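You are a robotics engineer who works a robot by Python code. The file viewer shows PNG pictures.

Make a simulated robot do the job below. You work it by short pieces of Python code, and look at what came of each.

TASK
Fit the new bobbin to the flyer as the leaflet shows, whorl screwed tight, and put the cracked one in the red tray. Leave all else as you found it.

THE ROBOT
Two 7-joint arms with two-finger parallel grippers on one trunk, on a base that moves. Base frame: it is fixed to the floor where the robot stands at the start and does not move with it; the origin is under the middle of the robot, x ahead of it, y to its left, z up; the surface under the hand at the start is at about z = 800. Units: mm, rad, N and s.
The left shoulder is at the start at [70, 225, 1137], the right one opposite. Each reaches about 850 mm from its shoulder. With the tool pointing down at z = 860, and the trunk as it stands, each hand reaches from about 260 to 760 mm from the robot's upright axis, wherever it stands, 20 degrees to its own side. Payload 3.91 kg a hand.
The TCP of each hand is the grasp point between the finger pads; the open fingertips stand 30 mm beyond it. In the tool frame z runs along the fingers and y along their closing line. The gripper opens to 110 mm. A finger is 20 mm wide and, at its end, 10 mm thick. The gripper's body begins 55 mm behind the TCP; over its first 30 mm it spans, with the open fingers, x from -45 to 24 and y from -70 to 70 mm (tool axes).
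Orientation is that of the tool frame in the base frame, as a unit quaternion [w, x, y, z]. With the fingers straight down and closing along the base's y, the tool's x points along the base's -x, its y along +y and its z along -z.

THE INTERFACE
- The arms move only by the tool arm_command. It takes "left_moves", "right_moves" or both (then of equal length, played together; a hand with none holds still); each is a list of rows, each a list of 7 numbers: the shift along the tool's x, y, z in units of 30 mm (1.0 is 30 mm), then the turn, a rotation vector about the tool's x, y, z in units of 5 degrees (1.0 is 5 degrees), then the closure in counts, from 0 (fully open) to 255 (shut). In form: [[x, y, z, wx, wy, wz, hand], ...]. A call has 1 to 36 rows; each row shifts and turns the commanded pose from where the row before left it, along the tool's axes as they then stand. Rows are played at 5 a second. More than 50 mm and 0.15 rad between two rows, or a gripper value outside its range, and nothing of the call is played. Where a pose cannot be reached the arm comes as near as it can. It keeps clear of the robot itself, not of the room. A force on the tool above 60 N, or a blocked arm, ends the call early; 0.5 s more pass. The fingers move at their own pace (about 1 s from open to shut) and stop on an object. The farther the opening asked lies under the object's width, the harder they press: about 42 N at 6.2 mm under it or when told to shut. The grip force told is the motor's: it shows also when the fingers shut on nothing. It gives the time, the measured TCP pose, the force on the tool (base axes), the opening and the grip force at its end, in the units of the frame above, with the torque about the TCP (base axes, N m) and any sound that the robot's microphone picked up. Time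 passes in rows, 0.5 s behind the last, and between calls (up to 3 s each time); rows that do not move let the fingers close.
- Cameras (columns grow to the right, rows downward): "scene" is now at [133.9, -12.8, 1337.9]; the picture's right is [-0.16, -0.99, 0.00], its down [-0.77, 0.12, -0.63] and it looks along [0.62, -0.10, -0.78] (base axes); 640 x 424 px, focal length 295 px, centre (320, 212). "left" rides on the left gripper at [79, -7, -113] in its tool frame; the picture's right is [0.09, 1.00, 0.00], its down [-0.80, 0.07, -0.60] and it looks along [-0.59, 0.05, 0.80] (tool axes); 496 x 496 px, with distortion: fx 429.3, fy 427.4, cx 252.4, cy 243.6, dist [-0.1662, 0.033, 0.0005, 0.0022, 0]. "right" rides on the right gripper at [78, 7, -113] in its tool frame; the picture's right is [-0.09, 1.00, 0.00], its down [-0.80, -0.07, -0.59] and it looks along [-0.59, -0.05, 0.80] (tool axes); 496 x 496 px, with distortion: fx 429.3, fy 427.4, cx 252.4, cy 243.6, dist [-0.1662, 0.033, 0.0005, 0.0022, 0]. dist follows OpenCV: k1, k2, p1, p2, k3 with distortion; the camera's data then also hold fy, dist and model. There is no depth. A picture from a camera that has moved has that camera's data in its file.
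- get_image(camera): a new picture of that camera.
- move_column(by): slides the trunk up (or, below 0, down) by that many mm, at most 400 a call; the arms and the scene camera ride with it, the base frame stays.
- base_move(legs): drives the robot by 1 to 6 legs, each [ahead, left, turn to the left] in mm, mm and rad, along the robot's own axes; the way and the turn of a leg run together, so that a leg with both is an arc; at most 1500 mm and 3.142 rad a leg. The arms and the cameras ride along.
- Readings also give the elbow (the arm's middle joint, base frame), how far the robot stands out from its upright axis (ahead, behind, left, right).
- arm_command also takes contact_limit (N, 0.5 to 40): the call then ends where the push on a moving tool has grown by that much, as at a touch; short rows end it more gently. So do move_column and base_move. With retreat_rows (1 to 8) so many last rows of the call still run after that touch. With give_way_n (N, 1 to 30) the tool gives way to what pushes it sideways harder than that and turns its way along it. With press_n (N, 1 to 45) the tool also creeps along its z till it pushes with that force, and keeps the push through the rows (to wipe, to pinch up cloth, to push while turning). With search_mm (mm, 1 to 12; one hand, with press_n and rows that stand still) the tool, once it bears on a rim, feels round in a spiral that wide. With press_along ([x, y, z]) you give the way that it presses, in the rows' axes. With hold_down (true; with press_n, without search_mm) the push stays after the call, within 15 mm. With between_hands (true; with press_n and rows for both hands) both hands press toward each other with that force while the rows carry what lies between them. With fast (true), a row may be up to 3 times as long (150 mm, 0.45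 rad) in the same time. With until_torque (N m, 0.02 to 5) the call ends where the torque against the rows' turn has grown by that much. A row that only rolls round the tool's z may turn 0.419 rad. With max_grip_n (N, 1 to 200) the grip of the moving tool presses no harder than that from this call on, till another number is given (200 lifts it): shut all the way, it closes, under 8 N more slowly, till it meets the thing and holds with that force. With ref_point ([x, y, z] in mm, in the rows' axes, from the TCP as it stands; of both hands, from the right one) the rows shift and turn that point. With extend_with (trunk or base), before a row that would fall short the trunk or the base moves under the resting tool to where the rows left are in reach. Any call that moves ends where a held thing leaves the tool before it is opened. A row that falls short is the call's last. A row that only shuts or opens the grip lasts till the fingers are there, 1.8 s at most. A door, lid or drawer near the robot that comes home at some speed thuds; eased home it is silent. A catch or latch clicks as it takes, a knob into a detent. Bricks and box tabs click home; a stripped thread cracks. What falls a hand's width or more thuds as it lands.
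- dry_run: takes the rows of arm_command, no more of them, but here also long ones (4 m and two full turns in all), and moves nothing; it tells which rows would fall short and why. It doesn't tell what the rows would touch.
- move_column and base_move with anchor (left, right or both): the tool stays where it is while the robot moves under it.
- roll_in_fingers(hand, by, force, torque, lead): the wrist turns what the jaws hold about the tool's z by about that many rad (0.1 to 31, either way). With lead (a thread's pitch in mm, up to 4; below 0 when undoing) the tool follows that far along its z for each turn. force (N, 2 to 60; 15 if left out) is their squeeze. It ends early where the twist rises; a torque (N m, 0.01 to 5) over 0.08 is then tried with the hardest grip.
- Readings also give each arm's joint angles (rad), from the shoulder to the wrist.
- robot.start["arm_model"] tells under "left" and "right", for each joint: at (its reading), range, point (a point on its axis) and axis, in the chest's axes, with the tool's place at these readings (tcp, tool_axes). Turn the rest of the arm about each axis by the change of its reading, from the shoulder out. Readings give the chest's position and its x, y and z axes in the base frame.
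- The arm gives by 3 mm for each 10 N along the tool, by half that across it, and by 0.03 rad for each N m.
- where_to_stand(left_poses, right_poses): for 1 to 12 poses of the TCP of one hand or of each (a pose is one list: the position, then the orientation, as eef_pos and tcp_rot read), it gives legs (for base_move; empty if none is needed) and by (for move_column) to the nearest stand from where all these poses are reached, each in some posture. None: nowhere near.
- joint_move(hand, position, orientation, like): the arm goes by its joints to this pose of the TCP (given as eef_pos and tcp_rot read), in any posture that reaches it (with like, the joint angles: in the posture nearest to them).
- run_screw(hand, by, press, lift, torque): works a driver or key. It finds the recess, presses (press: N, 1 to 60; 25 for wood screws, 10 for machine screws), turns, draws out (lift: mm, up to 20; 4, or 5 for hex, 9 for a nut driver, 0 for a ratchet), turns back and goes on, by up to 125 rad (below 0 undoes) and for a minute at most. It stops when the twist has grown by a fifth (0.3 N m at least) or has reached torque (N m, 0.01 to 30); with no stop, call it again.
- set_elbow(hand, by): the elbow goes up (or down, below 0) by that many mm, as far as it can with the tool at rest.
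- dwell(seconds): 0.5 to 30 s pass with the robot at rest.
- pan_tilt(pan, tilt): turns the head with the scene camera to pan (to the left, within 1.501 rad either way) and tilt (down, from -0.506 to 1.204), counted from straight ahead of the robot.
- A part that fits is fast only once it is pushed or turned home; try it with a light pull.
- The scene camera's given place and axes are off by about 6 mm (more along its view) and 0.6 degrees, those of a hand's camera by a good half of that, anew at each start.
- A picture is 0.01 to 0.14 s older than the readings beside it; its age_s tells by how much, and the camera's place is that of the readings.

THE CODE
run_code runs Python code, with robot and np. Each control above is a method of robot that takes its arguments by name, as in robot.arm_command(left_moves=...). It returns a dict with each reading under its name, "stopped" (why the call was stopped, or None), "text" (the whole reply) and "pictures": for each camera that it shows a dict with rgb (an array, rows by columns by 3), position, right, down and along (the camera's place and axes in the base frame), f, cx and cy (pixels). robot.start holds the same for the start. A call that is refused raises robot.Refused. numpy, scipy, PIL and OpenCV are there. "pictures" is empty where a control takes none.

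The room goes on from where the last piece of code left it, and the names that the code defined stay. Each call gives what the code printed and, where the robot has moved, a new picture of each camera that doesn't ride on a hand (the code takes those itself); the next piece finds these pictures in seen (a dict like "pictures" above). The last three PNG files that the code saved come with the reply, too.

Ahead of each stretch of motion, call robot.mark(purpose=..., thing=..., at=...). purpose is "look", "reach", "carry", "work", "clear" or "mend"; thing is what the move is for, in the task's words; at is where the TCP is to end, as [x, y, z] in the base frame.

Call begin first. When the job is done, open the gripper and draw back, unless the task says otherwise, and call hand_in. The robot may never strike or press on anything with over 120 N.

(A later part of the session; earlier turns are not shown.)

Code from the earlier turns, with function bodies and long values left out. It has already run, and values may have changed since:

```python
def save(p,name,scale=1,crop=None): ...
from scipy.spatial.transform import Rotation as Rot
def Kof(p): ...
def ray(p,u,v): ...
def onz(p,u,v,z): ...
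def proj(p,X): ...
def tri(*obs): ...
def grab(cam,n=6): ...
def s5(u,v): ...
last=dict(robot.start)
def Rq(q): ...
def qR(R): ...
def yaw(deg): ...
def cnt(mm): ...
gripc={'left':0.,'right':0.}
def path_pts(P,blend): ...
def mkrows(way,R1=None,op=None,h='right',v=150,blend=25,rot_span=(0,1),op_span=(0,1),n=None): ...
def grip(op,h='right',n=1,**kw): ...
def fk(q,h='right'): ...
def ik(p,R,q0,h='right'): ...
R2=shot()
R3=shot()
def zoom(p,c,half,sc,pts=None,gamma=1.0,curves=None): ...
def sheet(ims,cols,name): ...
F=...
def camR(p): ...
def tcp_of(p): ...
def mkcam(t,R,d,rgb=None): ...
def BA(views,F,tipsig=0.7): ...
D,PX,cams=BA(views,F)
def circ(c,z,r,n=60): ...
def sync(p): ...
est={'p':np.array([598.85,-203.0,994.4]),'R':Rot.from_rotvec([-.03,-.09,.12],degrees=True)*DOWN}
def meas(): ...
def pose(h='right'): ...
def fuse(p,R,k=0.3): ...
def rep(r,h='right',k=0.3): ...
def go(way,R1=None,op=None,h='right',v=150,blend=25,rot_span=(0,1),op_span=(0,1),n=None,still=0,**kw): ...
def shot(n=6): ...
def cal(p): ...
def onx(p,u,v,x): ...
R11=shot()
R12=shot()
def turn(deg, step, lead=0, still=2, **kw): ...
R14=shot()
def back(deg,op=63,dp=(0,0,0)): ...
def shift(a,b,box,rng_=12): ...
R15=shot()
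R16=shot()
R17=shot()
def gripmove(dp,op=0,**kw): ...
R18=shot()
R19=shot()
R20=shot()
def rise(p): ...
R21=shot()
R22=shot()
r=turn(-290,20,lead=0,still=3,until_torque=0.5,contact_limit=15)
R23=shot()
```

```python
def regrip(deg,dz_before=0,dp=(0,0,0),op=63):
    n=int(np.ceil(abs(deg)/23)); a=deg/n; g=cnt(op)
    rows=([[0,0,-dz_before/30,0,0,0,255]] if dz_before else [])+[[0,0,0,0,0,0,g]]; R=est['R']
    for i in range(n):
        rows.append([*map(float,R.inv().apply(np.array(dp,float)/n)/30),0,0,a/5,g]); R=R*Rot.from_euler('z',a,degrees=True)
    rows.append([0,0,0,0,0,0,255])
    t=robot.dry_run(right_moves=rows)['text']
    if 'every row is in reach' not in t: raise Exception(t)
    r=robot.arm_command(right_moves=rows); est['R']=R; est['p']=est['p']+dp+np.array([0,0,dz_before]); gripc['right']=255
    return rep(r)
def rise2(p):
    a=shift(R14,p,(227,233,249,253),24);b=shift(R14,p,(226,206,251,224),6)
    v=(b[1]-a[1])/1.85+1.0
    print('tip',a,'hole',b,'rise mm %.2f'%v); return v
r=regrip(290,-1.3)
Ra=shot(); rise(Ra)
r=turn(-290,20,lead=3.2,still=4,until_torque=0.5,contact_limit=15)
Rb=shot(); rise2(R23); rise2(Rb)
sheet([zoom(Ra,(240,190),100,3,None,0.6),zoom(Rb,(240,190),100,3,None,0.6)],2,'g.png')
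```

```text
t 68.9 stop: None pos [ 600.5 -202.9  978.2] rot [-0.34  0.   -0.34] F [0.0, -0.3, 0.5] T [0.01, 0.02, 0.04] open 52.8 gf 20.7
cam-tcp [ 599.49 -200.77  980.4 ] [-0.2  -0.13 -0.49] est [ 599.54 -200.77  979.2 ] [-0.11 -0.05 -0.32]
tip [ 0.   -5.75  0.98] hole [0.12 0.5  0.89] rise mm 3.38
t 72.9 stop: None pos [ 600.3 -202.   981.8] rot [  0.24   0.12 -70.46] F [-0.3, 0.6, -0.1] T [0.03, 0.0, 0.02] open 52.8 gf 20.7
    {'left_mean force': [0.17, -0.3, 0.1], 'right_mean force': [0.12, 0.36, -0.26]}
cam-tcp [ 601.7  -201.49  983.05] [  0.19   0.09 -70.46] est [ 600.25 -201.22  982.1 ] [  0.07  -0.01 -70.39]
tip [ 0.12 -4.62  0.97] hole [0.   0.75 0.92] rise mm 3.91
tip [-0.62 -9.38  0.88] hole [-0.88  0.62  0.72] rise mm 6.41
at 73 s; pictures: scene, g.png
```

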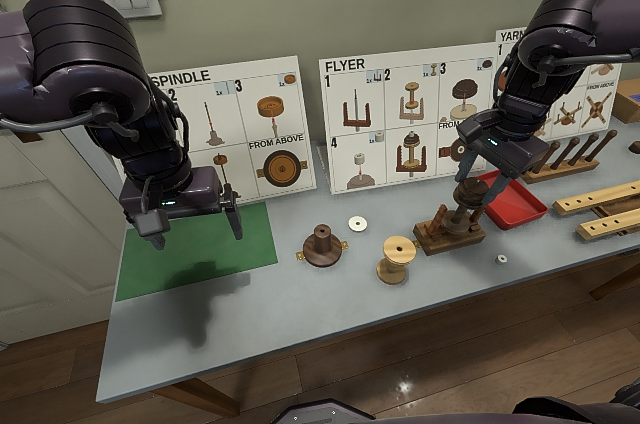

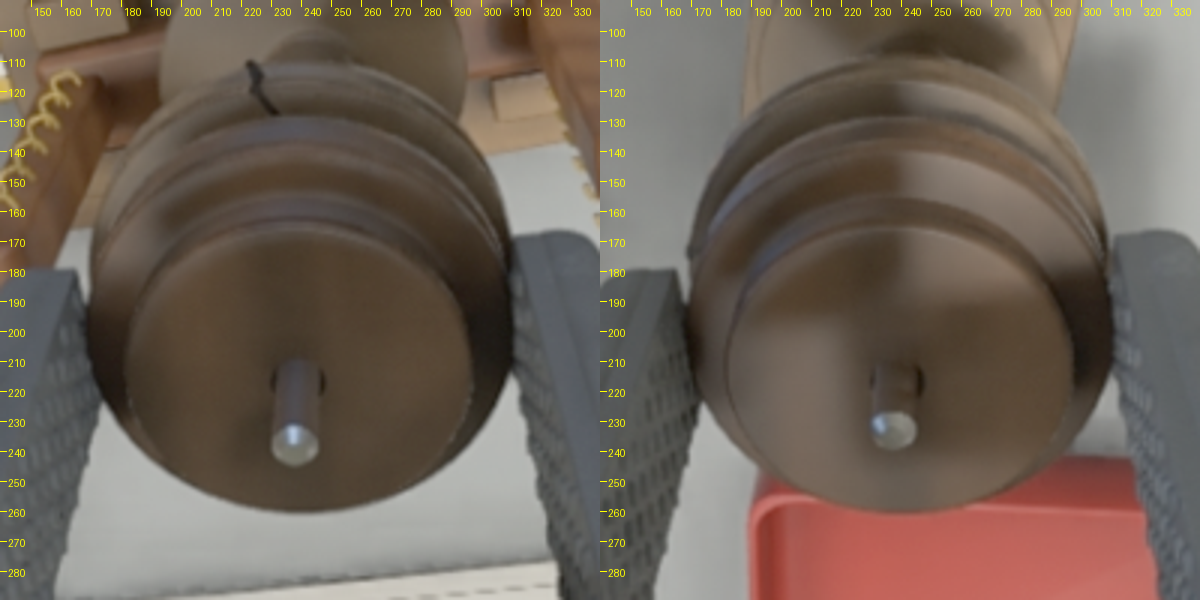

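```python
WS=np.array([512,-205.])
robot.mark(purpose='carry',thing='whorl, to the table',at=[512,-205,834])
r=go([[599.8,-202.0,1022]],v=35,still=2,contact_limit=5)
Rc=shot(); save(Rc,'r.png',2)
S3=grab('scene'); save(S3,'s.png',8,(405,140,525,260))
```

```text
t 75.4 stop: None pos [ 599.2 -204.1 1021. ] rot [  0.12   0.   -70.46] F [0.1, -0.2, -0.3] T [0.02, -0.02, -0.02] open 52.8 gf 20.7
    {'left_mean force': [0.31, 0.25, -0.42], 'right_mean force': [-0.15, 0.15, -0.29]}
cam-tcp [ 600.09 -202.65 1022.26] [  0.11  -0.06 -70.43] est [ 599.74 -203.74 1021.84] [  0.09  -0.02 -70.41]
at 75 s; pictures: scene, r.png, s.png
```

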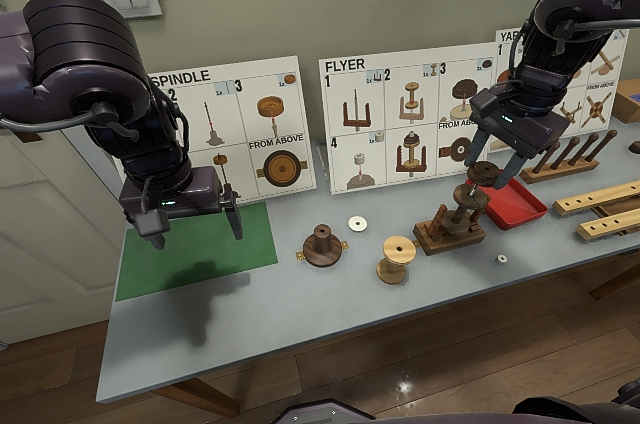

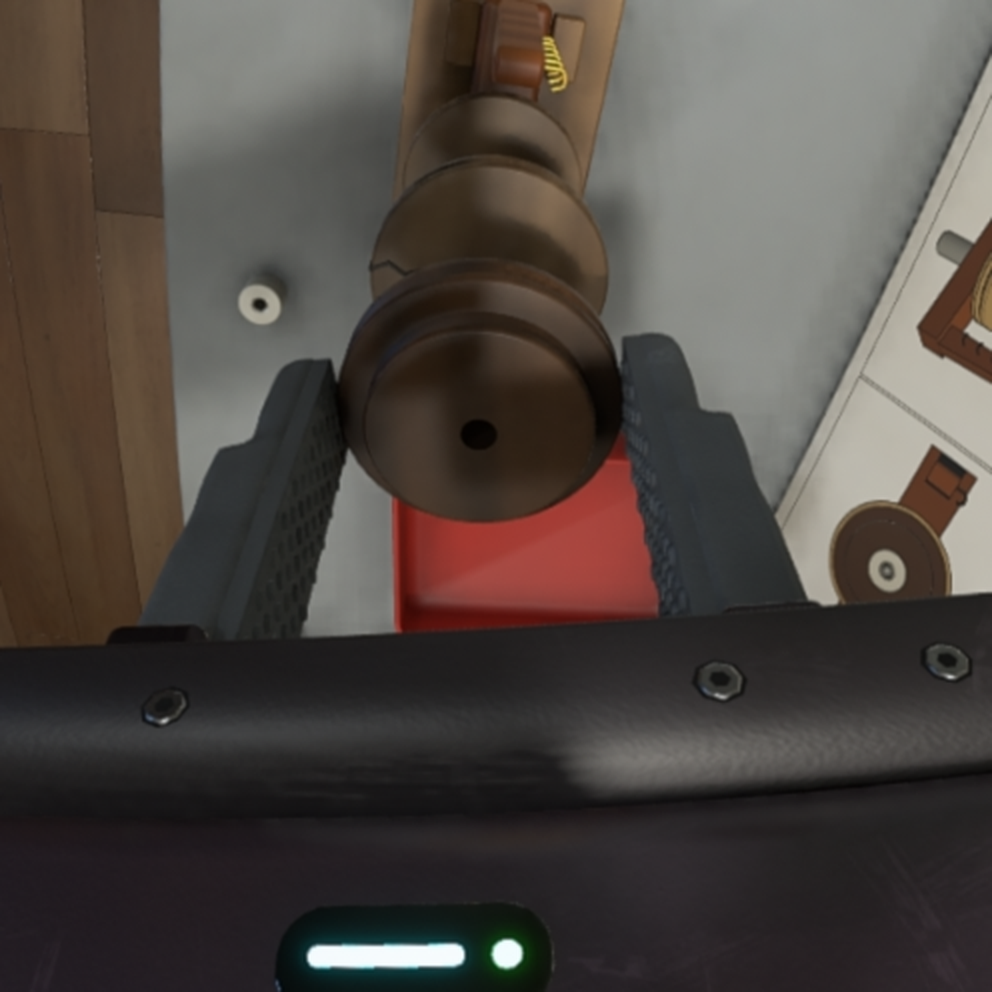

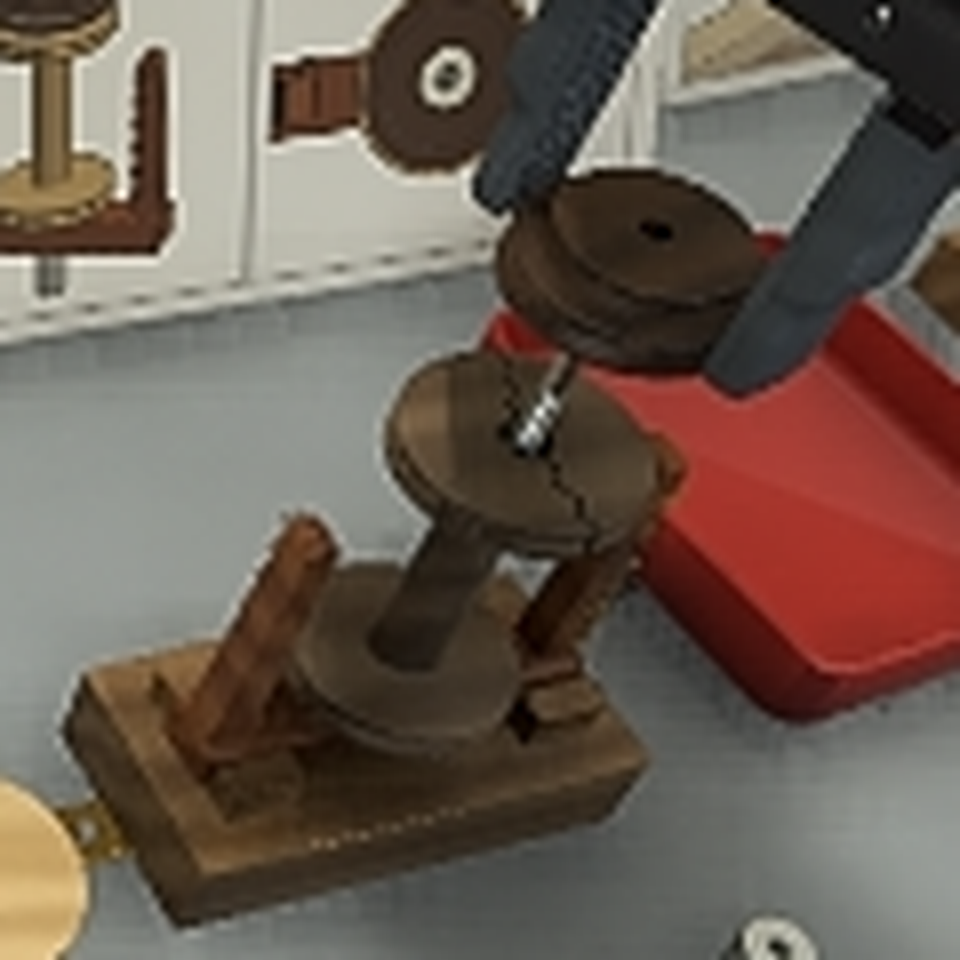

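```python
def goroll(way,deg,op=None,v=150,blend=40,span=(0,1),op_span=(0,1),still=0,dry=False,**kw):
    p0,Ra_=pose(); way=np.atleast_2d(np.array(way,float)); pts=path_pts([p0]+list(way),blend)
    s=np.r_[0,np.cumsum(np.linalg.norm(np.diff(pts,axis=0),axis=1)+1e-9)]
    n=int(min(36,max(2,np.ceil(s[-1]/(v/5)*1.5),np.ceil(abs(deg)/22/(span[1]-span[0])))))
    g0=gripc['right'];g1=g0 if op is None else cnt(op); rows=[];pp,Rp,ap=p0,Ra_,0
    for i in range(1,n+1):
        t=i/n;u=3*t*t-2*t**3
        p=np.array([np.interp(u*s[-1],s,pts[:,k]) for k in range(3)])
        a=deg*np.clip((t-span[0])/(span[1]-span[0]),0,1); R=Ra_*Rot.from_euler('z',a,degrees=True)
        g=g0+(g1-g0)*np.clip((u-op_span[0])/(op_span[1]-op_span[0]),0,1)
        if abs(g-g1)<10 and u>op_span[0]: g=g1
        rows.append([float(x) for x in (*(Rp.inv().apply(p-pp)/30),0,0,(a-ap)/5,g)]); pp,Rp,ap=p,R,a
        if dry: print(p,round(a),round(g))
    t=robot.dry_run(right_moves=rows)['text']
    if dry: print(t); return
    if 'every row is in reach' not in t: raise Exception(t)
    r=robot.arm_command(right_moves=rows+[[0,0,0,0,0,0,g1]]*still,**kw); gripc['right']=g1
    est['p']=pp;est['R']=Rp; return rep(r)
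r=goroll([[508,-205,1030],[508,-205,930],[*WS,846]],285,v=150,blend=50,span=(0,0.58))
Rd=shot()
r=go([[*WS,828]],yaw(5),v=10,contact_limit=3)
Re=shot(); save(Re,'r.png',2)
```

```text
Traceback (most recent call last):
  File "code29", line 20, in <module>
    r=goroll([[508,-205,1030],[508,-205,930],[*WS,846]],285,v=150,blend=50,span=(0,0.58))
  File "code29", line 18, in goroll
    r=robot.arm_command(right_moves=rows+[[0,0,0,0,0,0,g1]]*still,**kw); gripc['right']=g1
Refused: row 2 steps farther than a row can; nothing moved
at 75 s; pictures: scene
```

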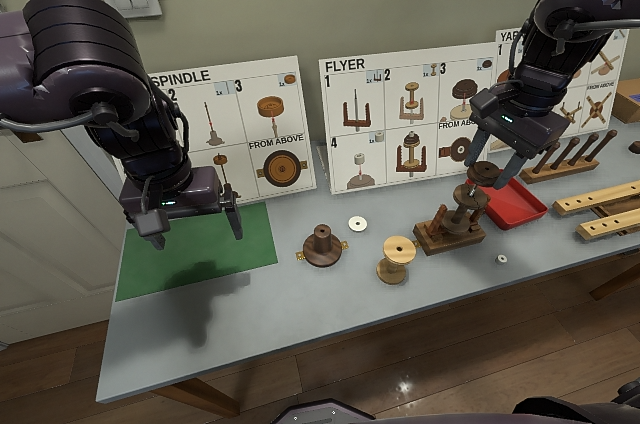

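```python
r=goroll([[508,-205,1030],[508,-205,930],[*WS,848]],285,v=150,blend=50,span=(0,0.58),fast=True)
Rd=shot()
r=go([[*WS,828]],yaw(5),v=12,contact_limit=3)
Re=shot(); save(Re,'r.png',2)
```

```text
t 80.3 stop: None pos [ 510.8 -206.1  849.6] rot [0.  0.  4.7] F [0.2, -0.4, -0.6] T [-0.01, 0.01, 0.01] open 52.8 gf 19.8
cam-tcp [ 511.05 -205.    849.04] [ 0.18 -0.03  4.5 ] est [ 511.49 -205.25  848.62] [ 0.07 -0.04  4.59]
t 82.9 stop: stopped in row 10 (right hand): the force on the tool changed by as much as was asked; the commanded pose now lies on the row's line, as far along as the tool got pos [ 511.1 -204.1  834. ] rot [0.   0.11 5.16] F [-0.8, -0.7, -0.1] T [-0.02, 0.01, 0.01] open 52.8 gf 20.8
    {'stopped in row 10 (right hand)': "the force on the tool changed by as much as was asked; the commanded pose now lies on the row's line, as far along as the tool got"}
cam-tcp [ 513.04 -204.76  836.13] [0.17 0.12 4.98] est [ 511.72 -204.4   836.13] [0.04 0.1  5.09]
at 83 s; pictures: scene, r.png
```

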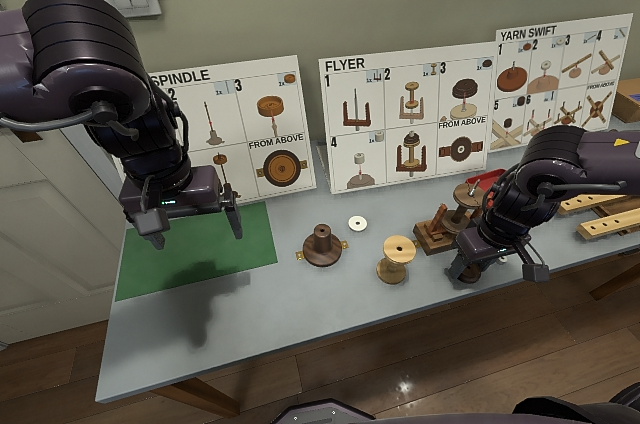

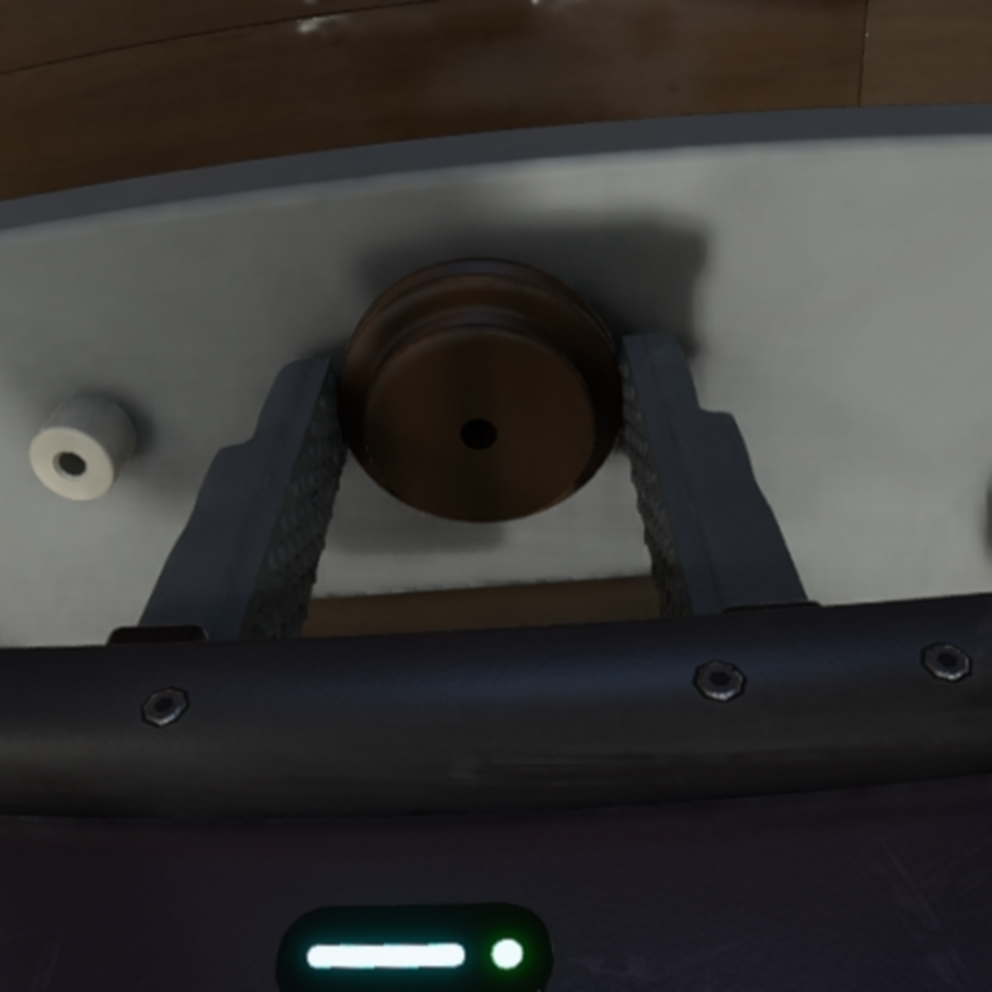

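```python
est['p'][2]=835.0
robot.mark(purpose='clear',thing='whorl, on the table',at=[512,-204.5,835])
grip(66)
Rf=shot(); WH_TCP=pose()
robot.mark(purpose='reach',thing='cracked bobbin',at=[599.3,-202.8,950])
p,_=pose()
r=go([[p[0],p[1],1035],[599.3,-202.8,1040],[599.3,-202.8,995]],yaw(60),op=78,v=170,blend=45,op_span=(0.1,0.6),rot_span=(0.3,1))
Rg=shot(); save(Rg,'r.png',2)
c2,c3,cc=cams[2],cams[3],cal(Rc)
print('tray near-left',tri((c2,292/2,342/2),(c3,158/2,160/2)),'far-left',tri((c2,388/2,579/2),(cams[1],378/2,576/2)),'far-right',tri((c2,208/2,611/2),(c3,88/2,531/2)))
for z in (825,832): print([onz(c2,u/2,v/2,z) for u,v in [(295,341),(392,581),(205,615),(78,408)]])
```

```text
t 83.6 stop: None pos [ 511.1 -204.2  834. ] rot [-0.34  0.23  5.27] F [0.4, -0.1, 1.2] T [0.0, 0.01, 0.02] open 66.2 gf 0.1
    {'left_mean force': [-0.04, 0.14, 0.11], 'right_mean force': [-0.36, -0.1, -0.07]}
cam-tcp [ 511.97 -204.16  834.11] [-0.19  0.22  5.14] est [ 511.64 -204.3   834.55] [-0.1   0.16  5.14]
t 86.9 stop: None pos [ 597.7 -203.4  993.6] rot [-0.12 -0.12 60.  ] F [0.3, -0.9, -0.2] T [-0.03, -0.03, 0.01] open 78.1 gf 0.0
cam-tcp [ 598.68 -202.9   994.86] [-0.01 -0.14 59.96] est [ 598.79 -202.96  994.65] [-0.03 -0.06 59.99]
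tray near-left (array([ 590.95, -328.77,  820.65]), [1.4392385953291884, 1.4392385953291849]) far-left (array([ 753.02, -309.52,  809.26]), [0.530507491436438, 0.5305074914361368]) far-right (array([ 756.89, -417.99,  823.87]), [0.2421114297450191, 0.2421114297451301])
[array([ 587.69, -324.5 ,  825.  ]), array([ 740.86, -303.99,  825.  ]), array([ 759.23, -420.48,  825.  ]), array([ 611.79, -443.61,  825.  ])]
[array([ 584.31, -322.36,  832.  ]), array([ 734.45, -302.25,  832.  ]), array([ 752.45, -416.43,  832.  ]), array([ 607.93, -439.1 ,  832.  ])]
at 87 s; pictures: scene, r.png
```

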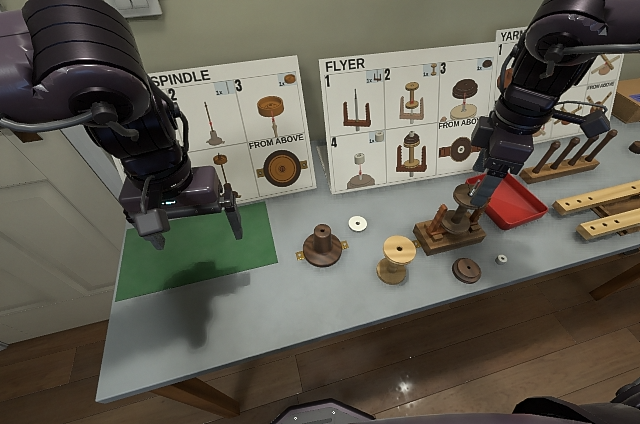

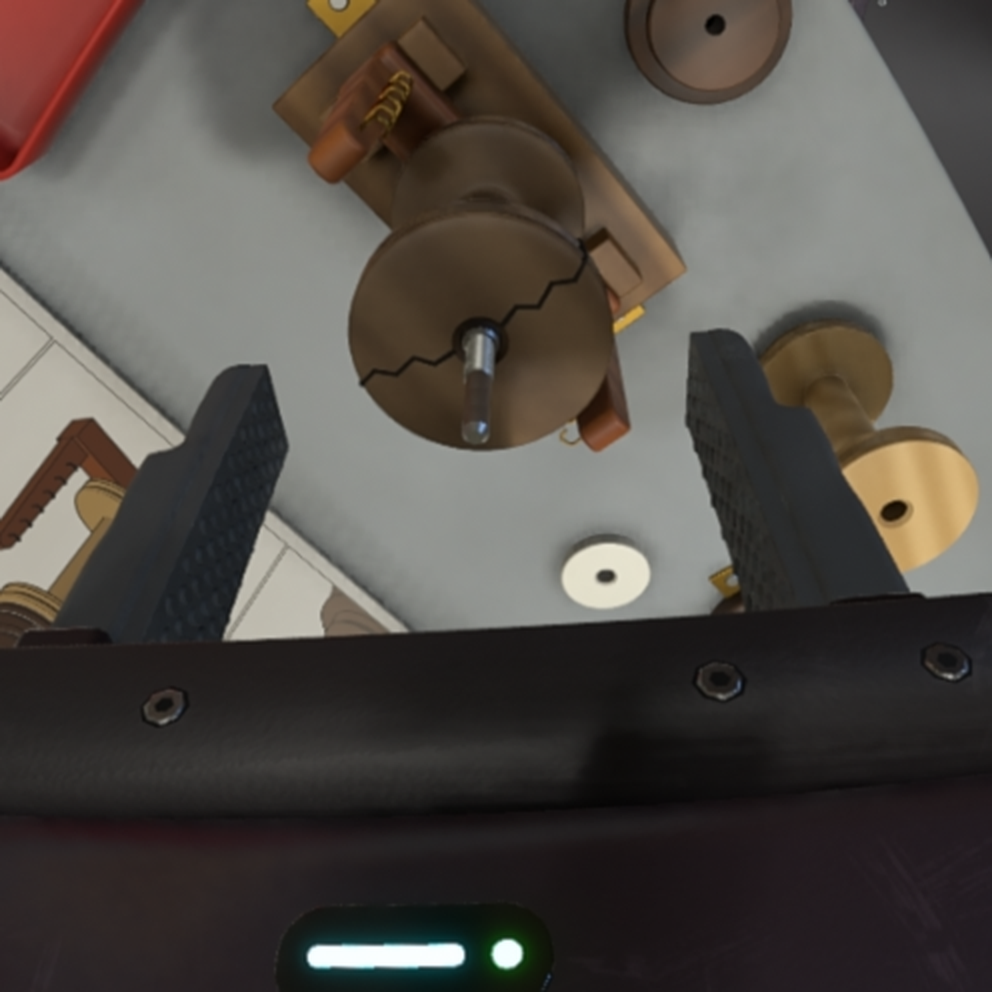

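```python
sheet([zoom(Rg,(430,220),66,6,None,0.6),zoom(Rg,(66,265),66,6,None,0.6)],2,'g.png')
sheet([zoom(R3,(295,285),40,10,None,0.8),zoom(R2,(288,190),40,10,None,0.5)],2,'f.png')
print(robot.dry_run(right_moves=mkrows([[599.3,-202.8,945],[599.3,-202.8,1090],[650,-370,1085],[662,-374,900]],yaw(60),blend=1,n=36))['text'])
cg=cal(Rg); print(tri((cg,895/2-.25,512/2-.25),(cams[0],*F['hole'][0]),(cams[1],*F['hole'][1]),(cams[2],*F['hole'][2])))
```

```text
every row is in reach
(array([537.92, -54.22, 891.32]), [0.1938805520870546, 0.2968641809594879, 0.1670098072523077, 0.18275993392965312])
at 87 s; pictures: scene, g.png, f.png
```

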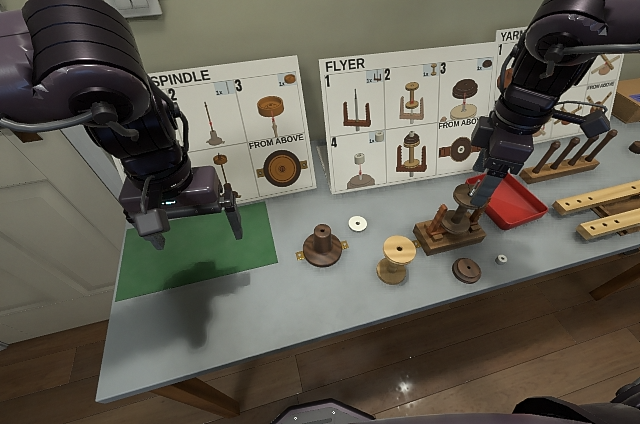

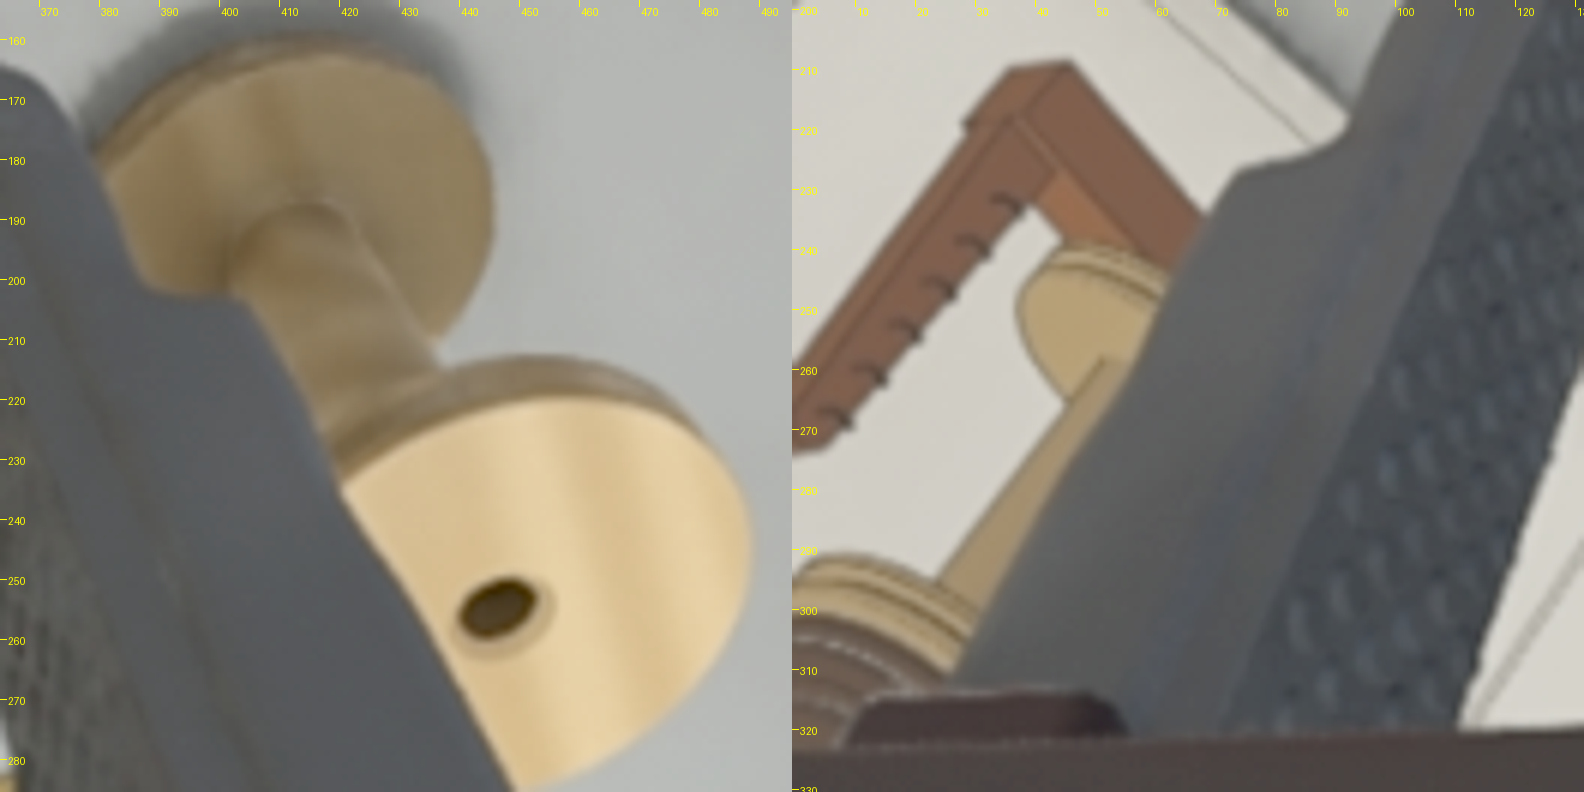

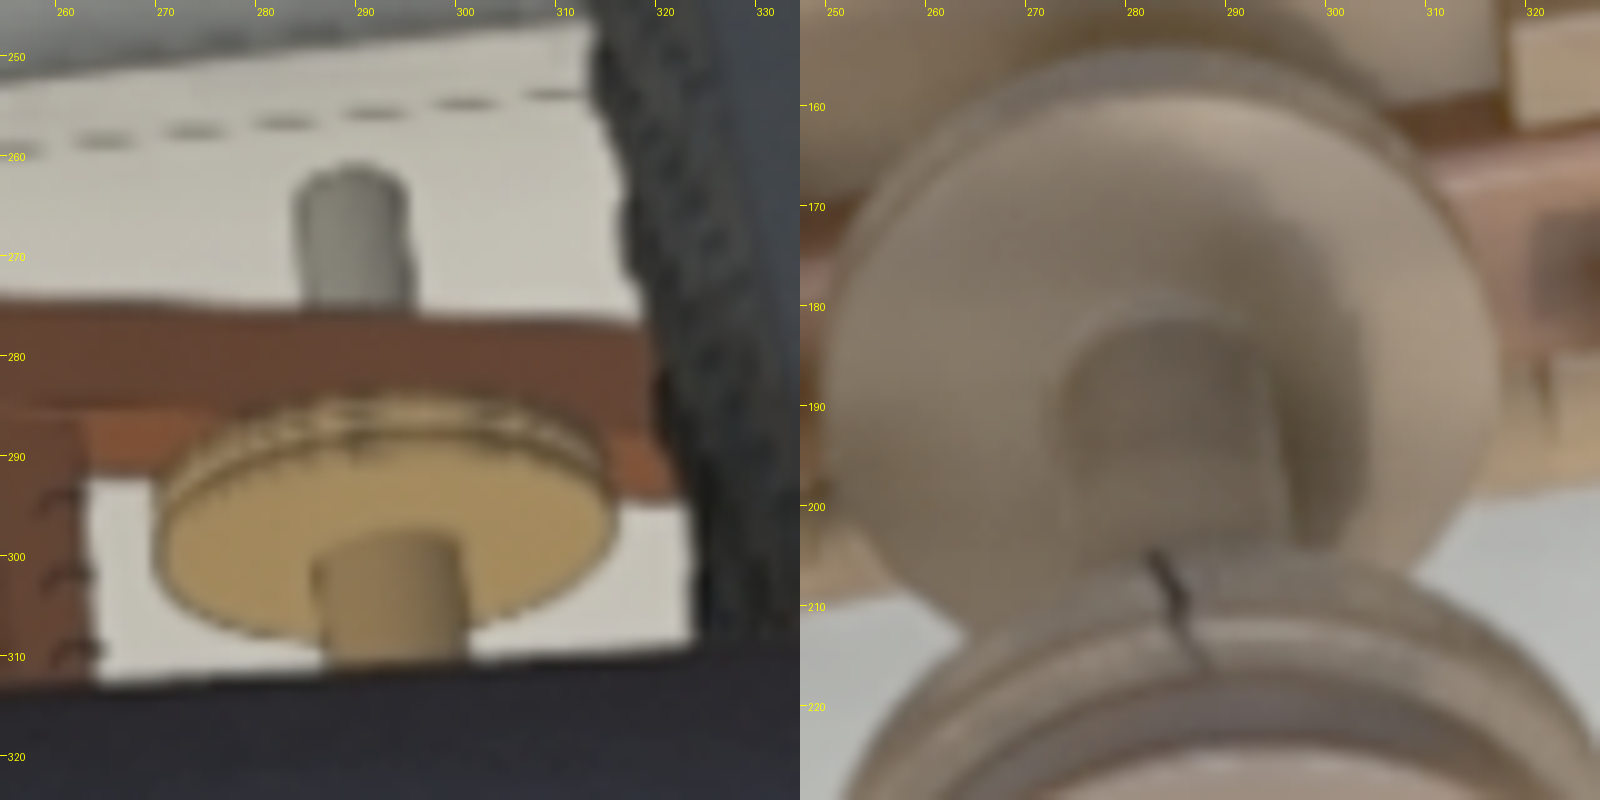

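```python
r=go([[599.3,-202.8,948]],yaw(60),op=72,v=70)
Rh=shot()
grip(0,max_grip_n=20)
Ri=shot()
robot.mark(purpose='carry',thing='cracked bobbin, to the red tray',at=[662,-374,901])
if 54<last['right_opening']<60:
    r=go([[599.3,-202.8,975]],v=35,still=3,contact_limit=6)
Rj=shot(); sheet([zoom(Rh,(240,200),125,2,None,0.6),zoom(Ri,(240,200),125,2,None,0.6),zoom(Rj,(240,200),125,2,None,0.6)],3,'g.png')
```

```text
t 88.6 stop: None pos [ 599.4 -202.3  947.8] rot [ 0.   -0.12 60.16] F [0.0, 0.6, -0.1] T [-0.02, -0.01, -0.05] open 71.1 gf 0.0
cam-tcp [ 598.75 -202.96  949.79] [ 0.32 -0.18 60.02] est [ 599.19 -202.73  948.4 ] [ 0.08 -0.07 60.04]
t 90.1 stop: None pos [ 599.9 -202.2  948. ] rot [ 0.   -0.12 60.16] F [0.6, 0.7, 0.4] T [0.01, -0.02, 0.0] open 56.4 gf 20.4
    {'left_mean force': [0.04, -0.1, -0.07], 'right_mean force': [0.1, 0.17, 0.32]}
cam-tcp [ 600.97 -202.36  948.88] [ 0.08 -0.03 60.08] est [ 599.79 -202.52  948.43] [ 0.06 -0.07 60.08]
t 92.1 stop: None pos [ 598.3 -204.3  976.2] rot [ 0.   -0.12 60.16] F [0.6, 0.4, 0.4] T [0.01, -0.05, 0.0] open 56.4 gf 20.4
    {'left_mean force': [0.02, 0.01, -0.11], 'right_mean force': [0.3, 0.15, -0.51]}
cam-tcp [ 598.6  -203.26  976.34] [ 0.13 -0.06 60.06] est [ 598.9  -203.25  975.61] [ 0.06 -0.08 60.09]
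at 92 s; pictures: scene, g.png
```

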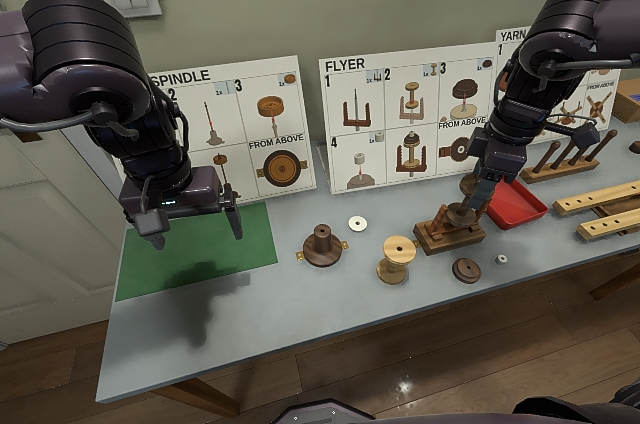

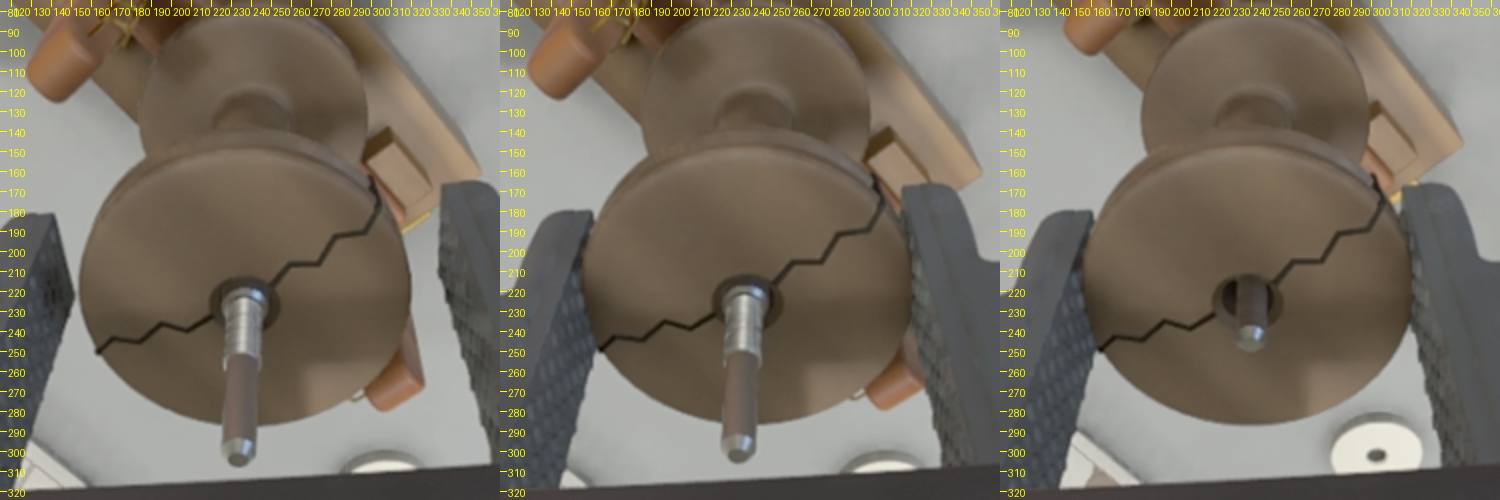

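```python
r=go([[599.3,-202.8,1089]],v=60)
Rk=shot(); S4=grab('scene'); save(S4,'s.png',7,(405,110,545,260)); save(Rk,'r.png',2)
```

```text
t 95.5 stop: None pos [ 597.4 -201.4 1088. ] rot [ 0.   -0.12 60.16] F [0.2, 0.1, -0.6] T [-0.01, 0.0, -0.01] open 56.4 gf 20.5
cam-tcp [ 599.71 -202.02 1090.17] [ 0.13 -0.   60.05] est [ 598.98 -202.29 1089.07] [ 0.07 -0.07 60.1 ]
at 96 s; pictures: scene, s.png, r.png
```

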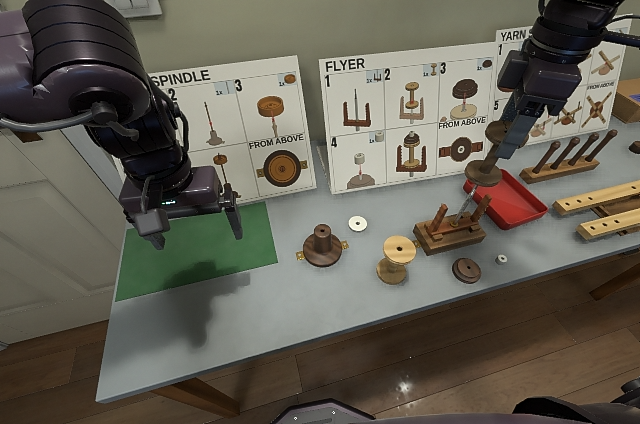

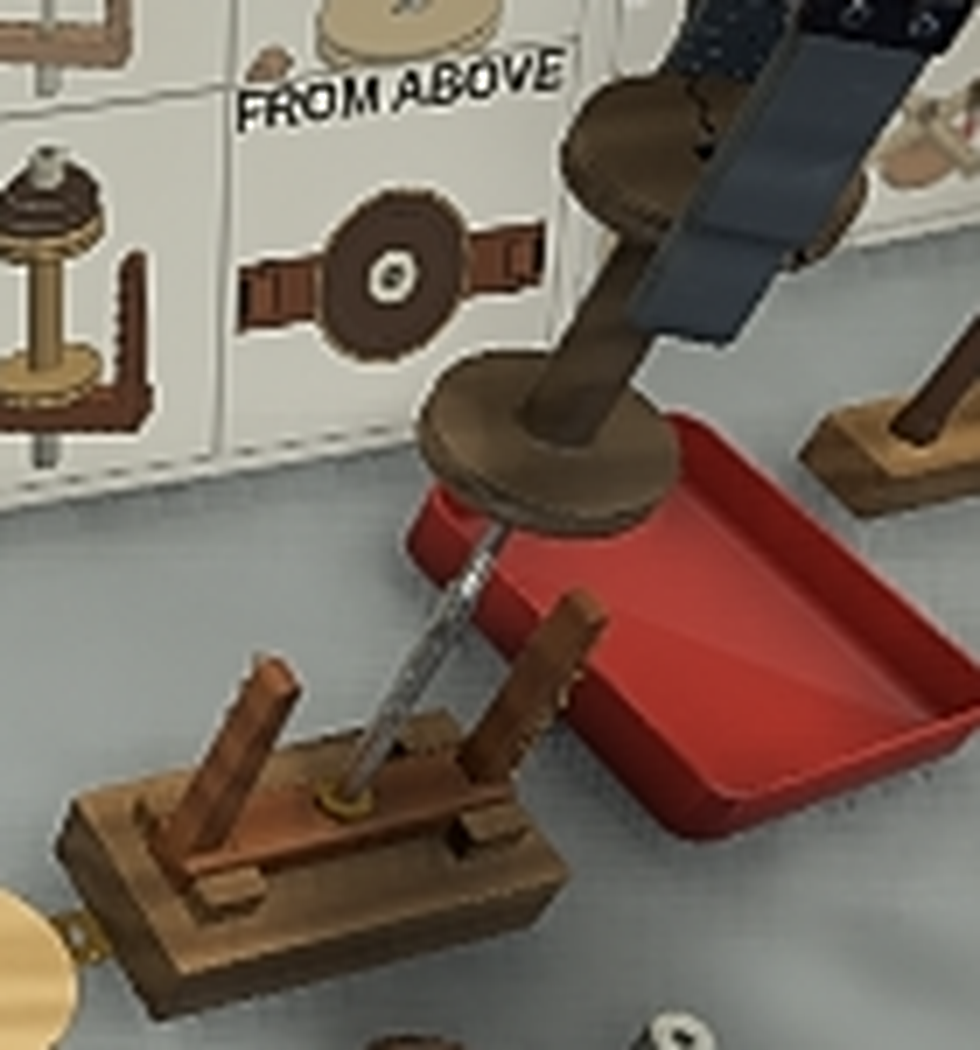

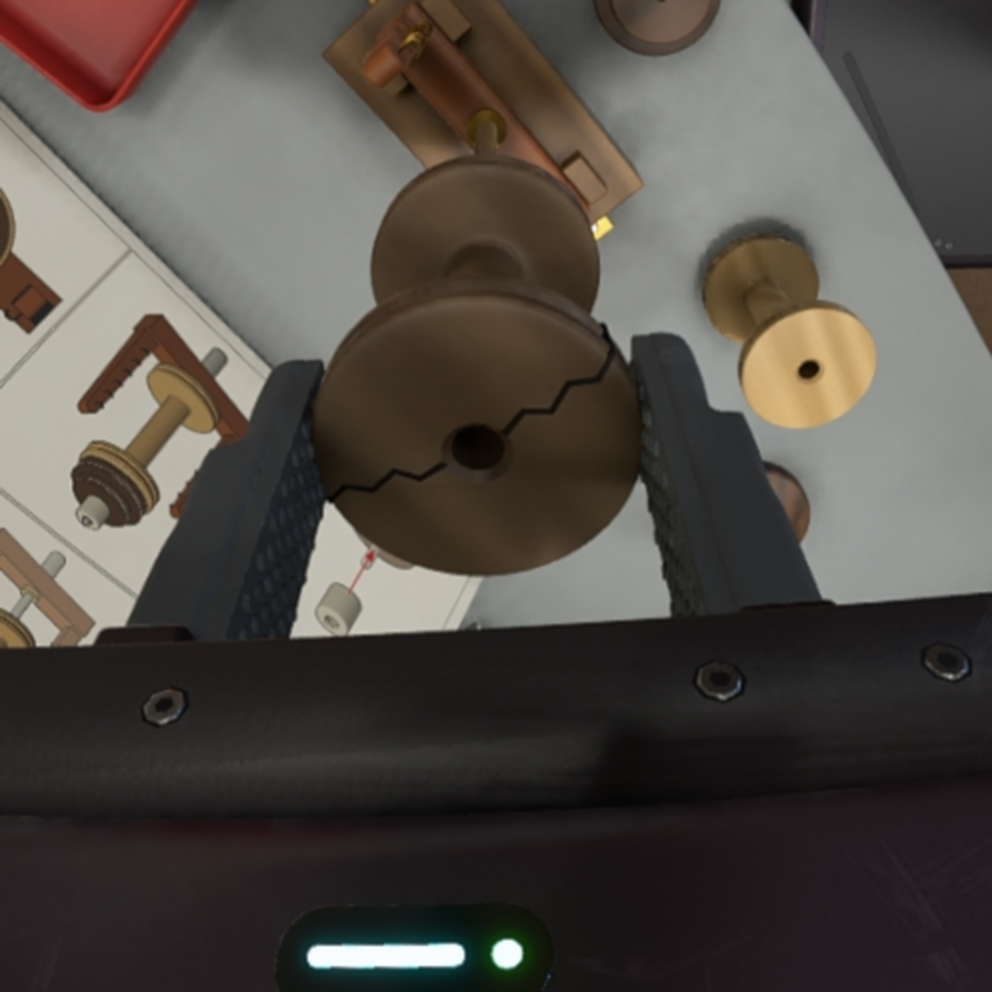

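```python
TS=np.array([660,-374.])
r=go([[635,-300,1092],[*TS,1040],[*TS,916]],yaw(60),v=150,blend=60)
Rl=shot(); save(Rl,'r0.png',1)
r=go([[*TS,894]],v=14,contact_limit=3)
Rm=shot(); save(Rm,'r.png',2)
```

```text
t 99.2 stop: None pos [ 661.  -376.7  915.8] rot [ 0.   -0.12 60.16] F [-0.6, 0.9, -0.3] T [0.0, 0.01, -0.01] open 56.4 gf 20.0
cam-tcp [ 659.43 -374.44  916.53] [ 0.13  0.04 60.07] est [ 660.08 -374.44  916.09] [ 0.03 -0.02 60.05]
t 101.4 stop: stopped in row 9 (right hand): the force on the tool changed by as much as was asked; the commanded pose now lies on the row's line, as far along as the tool got pos [ 659.3 -376.6  902.9] rot [ 0.   -0.12 60.16] F [-0.5, -0.2, 1.0] T [0.0, 0.01, 0.03] open 56.4 gf 20.0
    {'stopped in row 9 (right hand)': "the force on the tool changed by as much as was asked; the commanded pose now lies on the row's line, as far along as the tool got"}
cam-tcp [ 660.38 -375.12  902.51] [ 0.13  0.06 59.99] est [ 659.67 -376.23  902.8 ] [ 0.04 -0.06 60.1 ]
at 101 s; pictures: scene, r0.png, r.png
```

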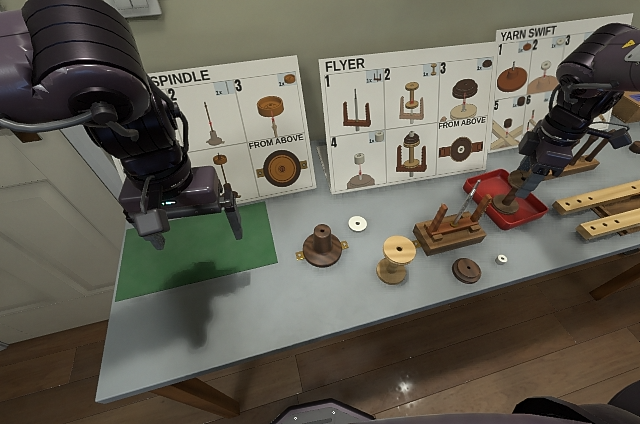

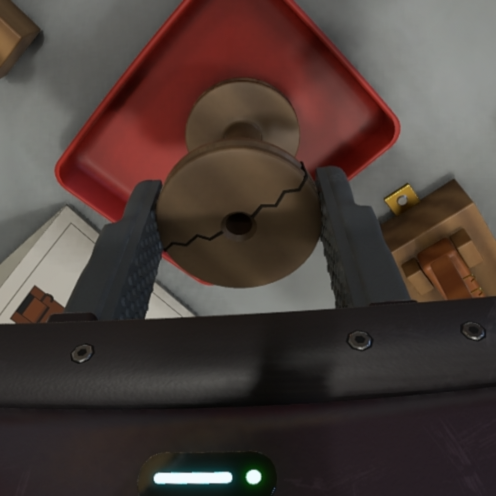

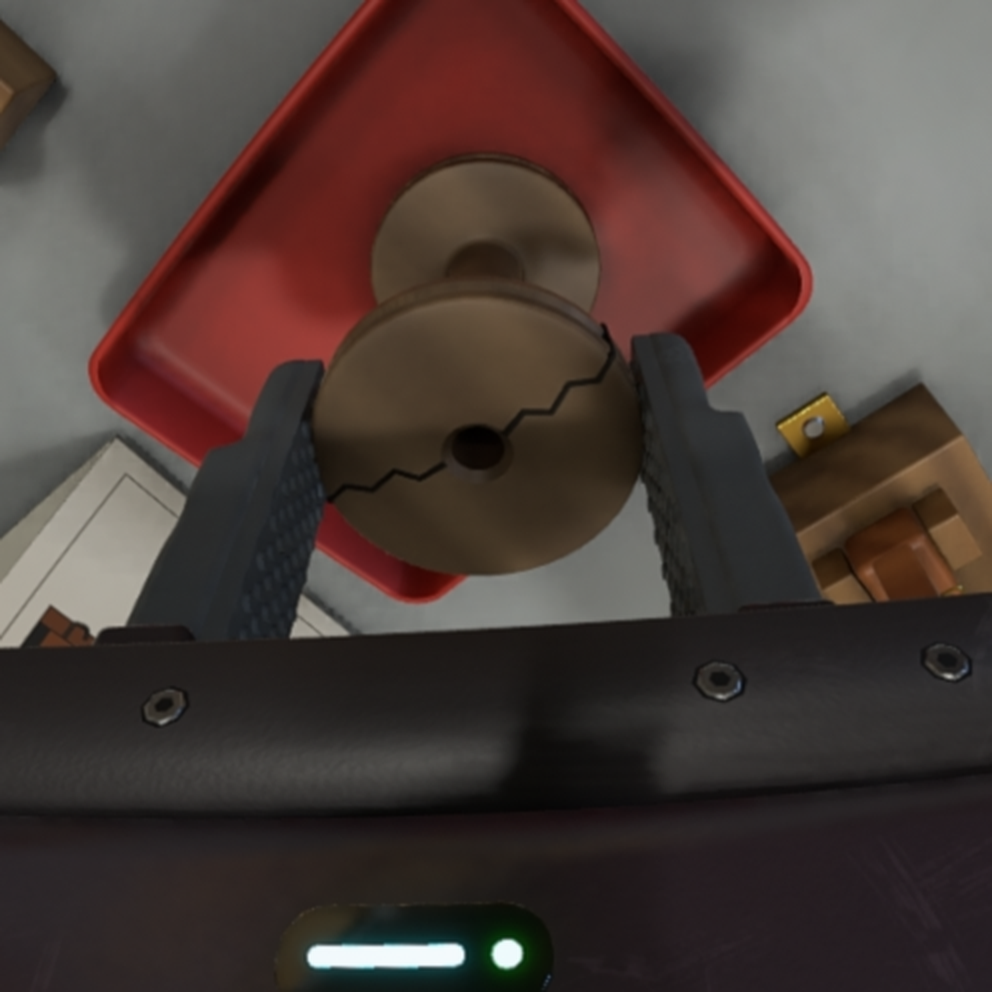

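```python
robot.mark(purpose='clear',thing='cracked bobbin, in the red tray',at=[660,-375,903])
grip(76)
NB=np.array([538.0,-54.2])
robot.mark(purpose='reach',thing='new bobbin',at=[538,-54.2,898.7])
p,_=pose()
r=go([[p[0],p[1],1040],[*NB,1040],[*NB,940]],yaw(60),v=160,blend=80)
Rn=shot(); c=cal(Rn)
zoom(c,(240,150),90,5,None,0.8,[proj(c,circ(NB,z,r_)) for z,r_ in [(891.3,6),(891.3,28.5),(810,28.5)]]).save('g.png')
```

```text
t 102.1 stop: None pos [ 659.7 -376.5  902.5] rot [ 0.    0.   60.16] F [0.2, 0.7, 0.8] T [-0.02, 0.01, 0.02] open 76.6 gf 0.1
    {'left_mean force': [-0.12, 0.14, 0.01], 'right_mean force': [-0.15, -0.12, 0.46]}
t 107.5 stop: None pos [538.9 -51.7 938.4] rot [-0.12  0.12 59.59] F [0.3, 0.8, 0.1] T [0.02, 0.0, 0.02] open 76.6 gf 0.0
cam-tcp [541.41 -51.21 940.03] [-0.18  0.06 59.51] est [541.41 -51.58 939.65] [-0.07  0.04 59.78]
at 108 s; pictures: scene, g.png
```

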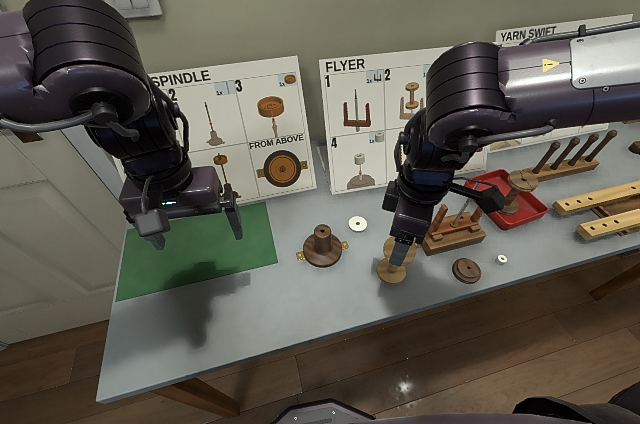

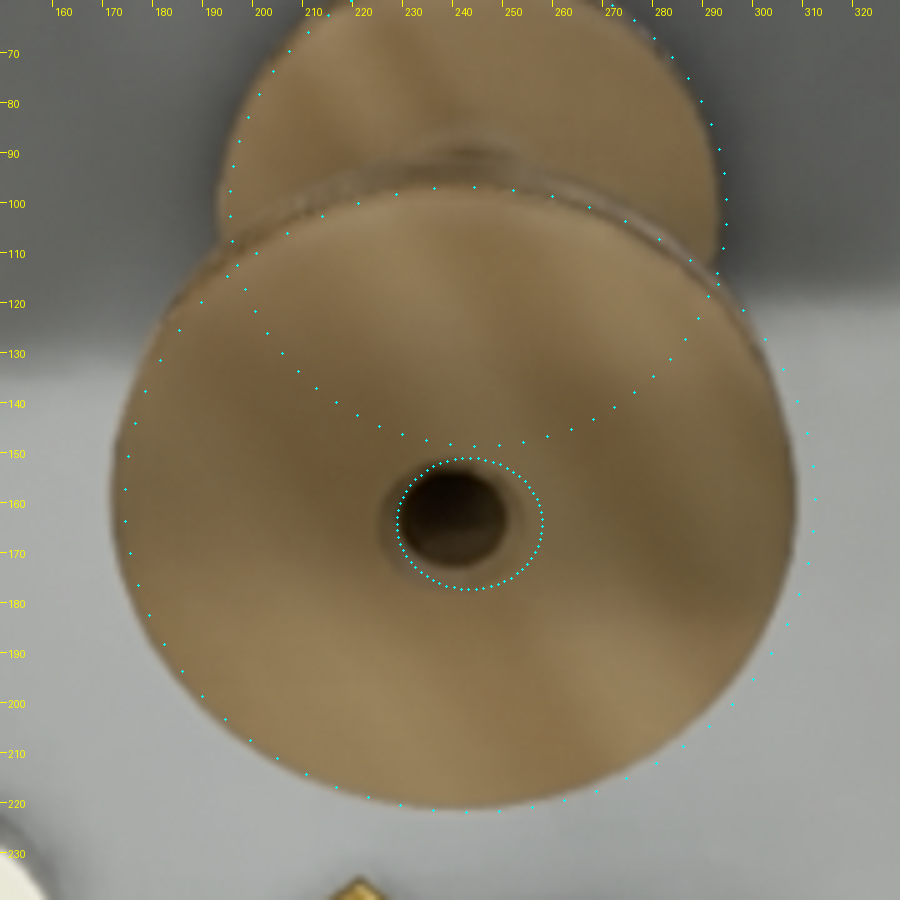

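```python
X=onz(c,239.9,164.3,891.3); dxy=X[:2]-est['p'][:2]; print(X,dxy)
est['p'][:2]=[540.2,-51.4]
r=go([[*(est['p'][:2]+dxy),925],[*(est['p'][:2]+dxy),898.7]],yaw(60),op=70,v=60)
Ro=shot(); c=cal(Ro)
sheet([zoom(q_,(238,185),110,3,None,0.7,[proj(q_,circ(q_['tcp'],q_['tcp'][2]-z,r_)) for z,r_ in [(7.4,6),(7.4,28.3),(89,28.3)]]) for q_ in (cal(Rh),c)],2,'g.png')
```

```text
[539.14 -55.13 891.3 ] [-2.27 -3.55]
t 109.0 stop: None pos [537.9 -55.2 898.1] rot [-0.12  0.36 60.16] F [-1.3, 0.5, 0.4] T [-0.03, 0.05, -0.02] open 70.9 gf 0.0
cam-tcp [538.71 -55.12 898.9 ] [-0.06  0.23 59.96] est [538.12 -55.05 898.61] [-0.04  0.14 60.03]
at 109 s; pictures: scene, g.png
```

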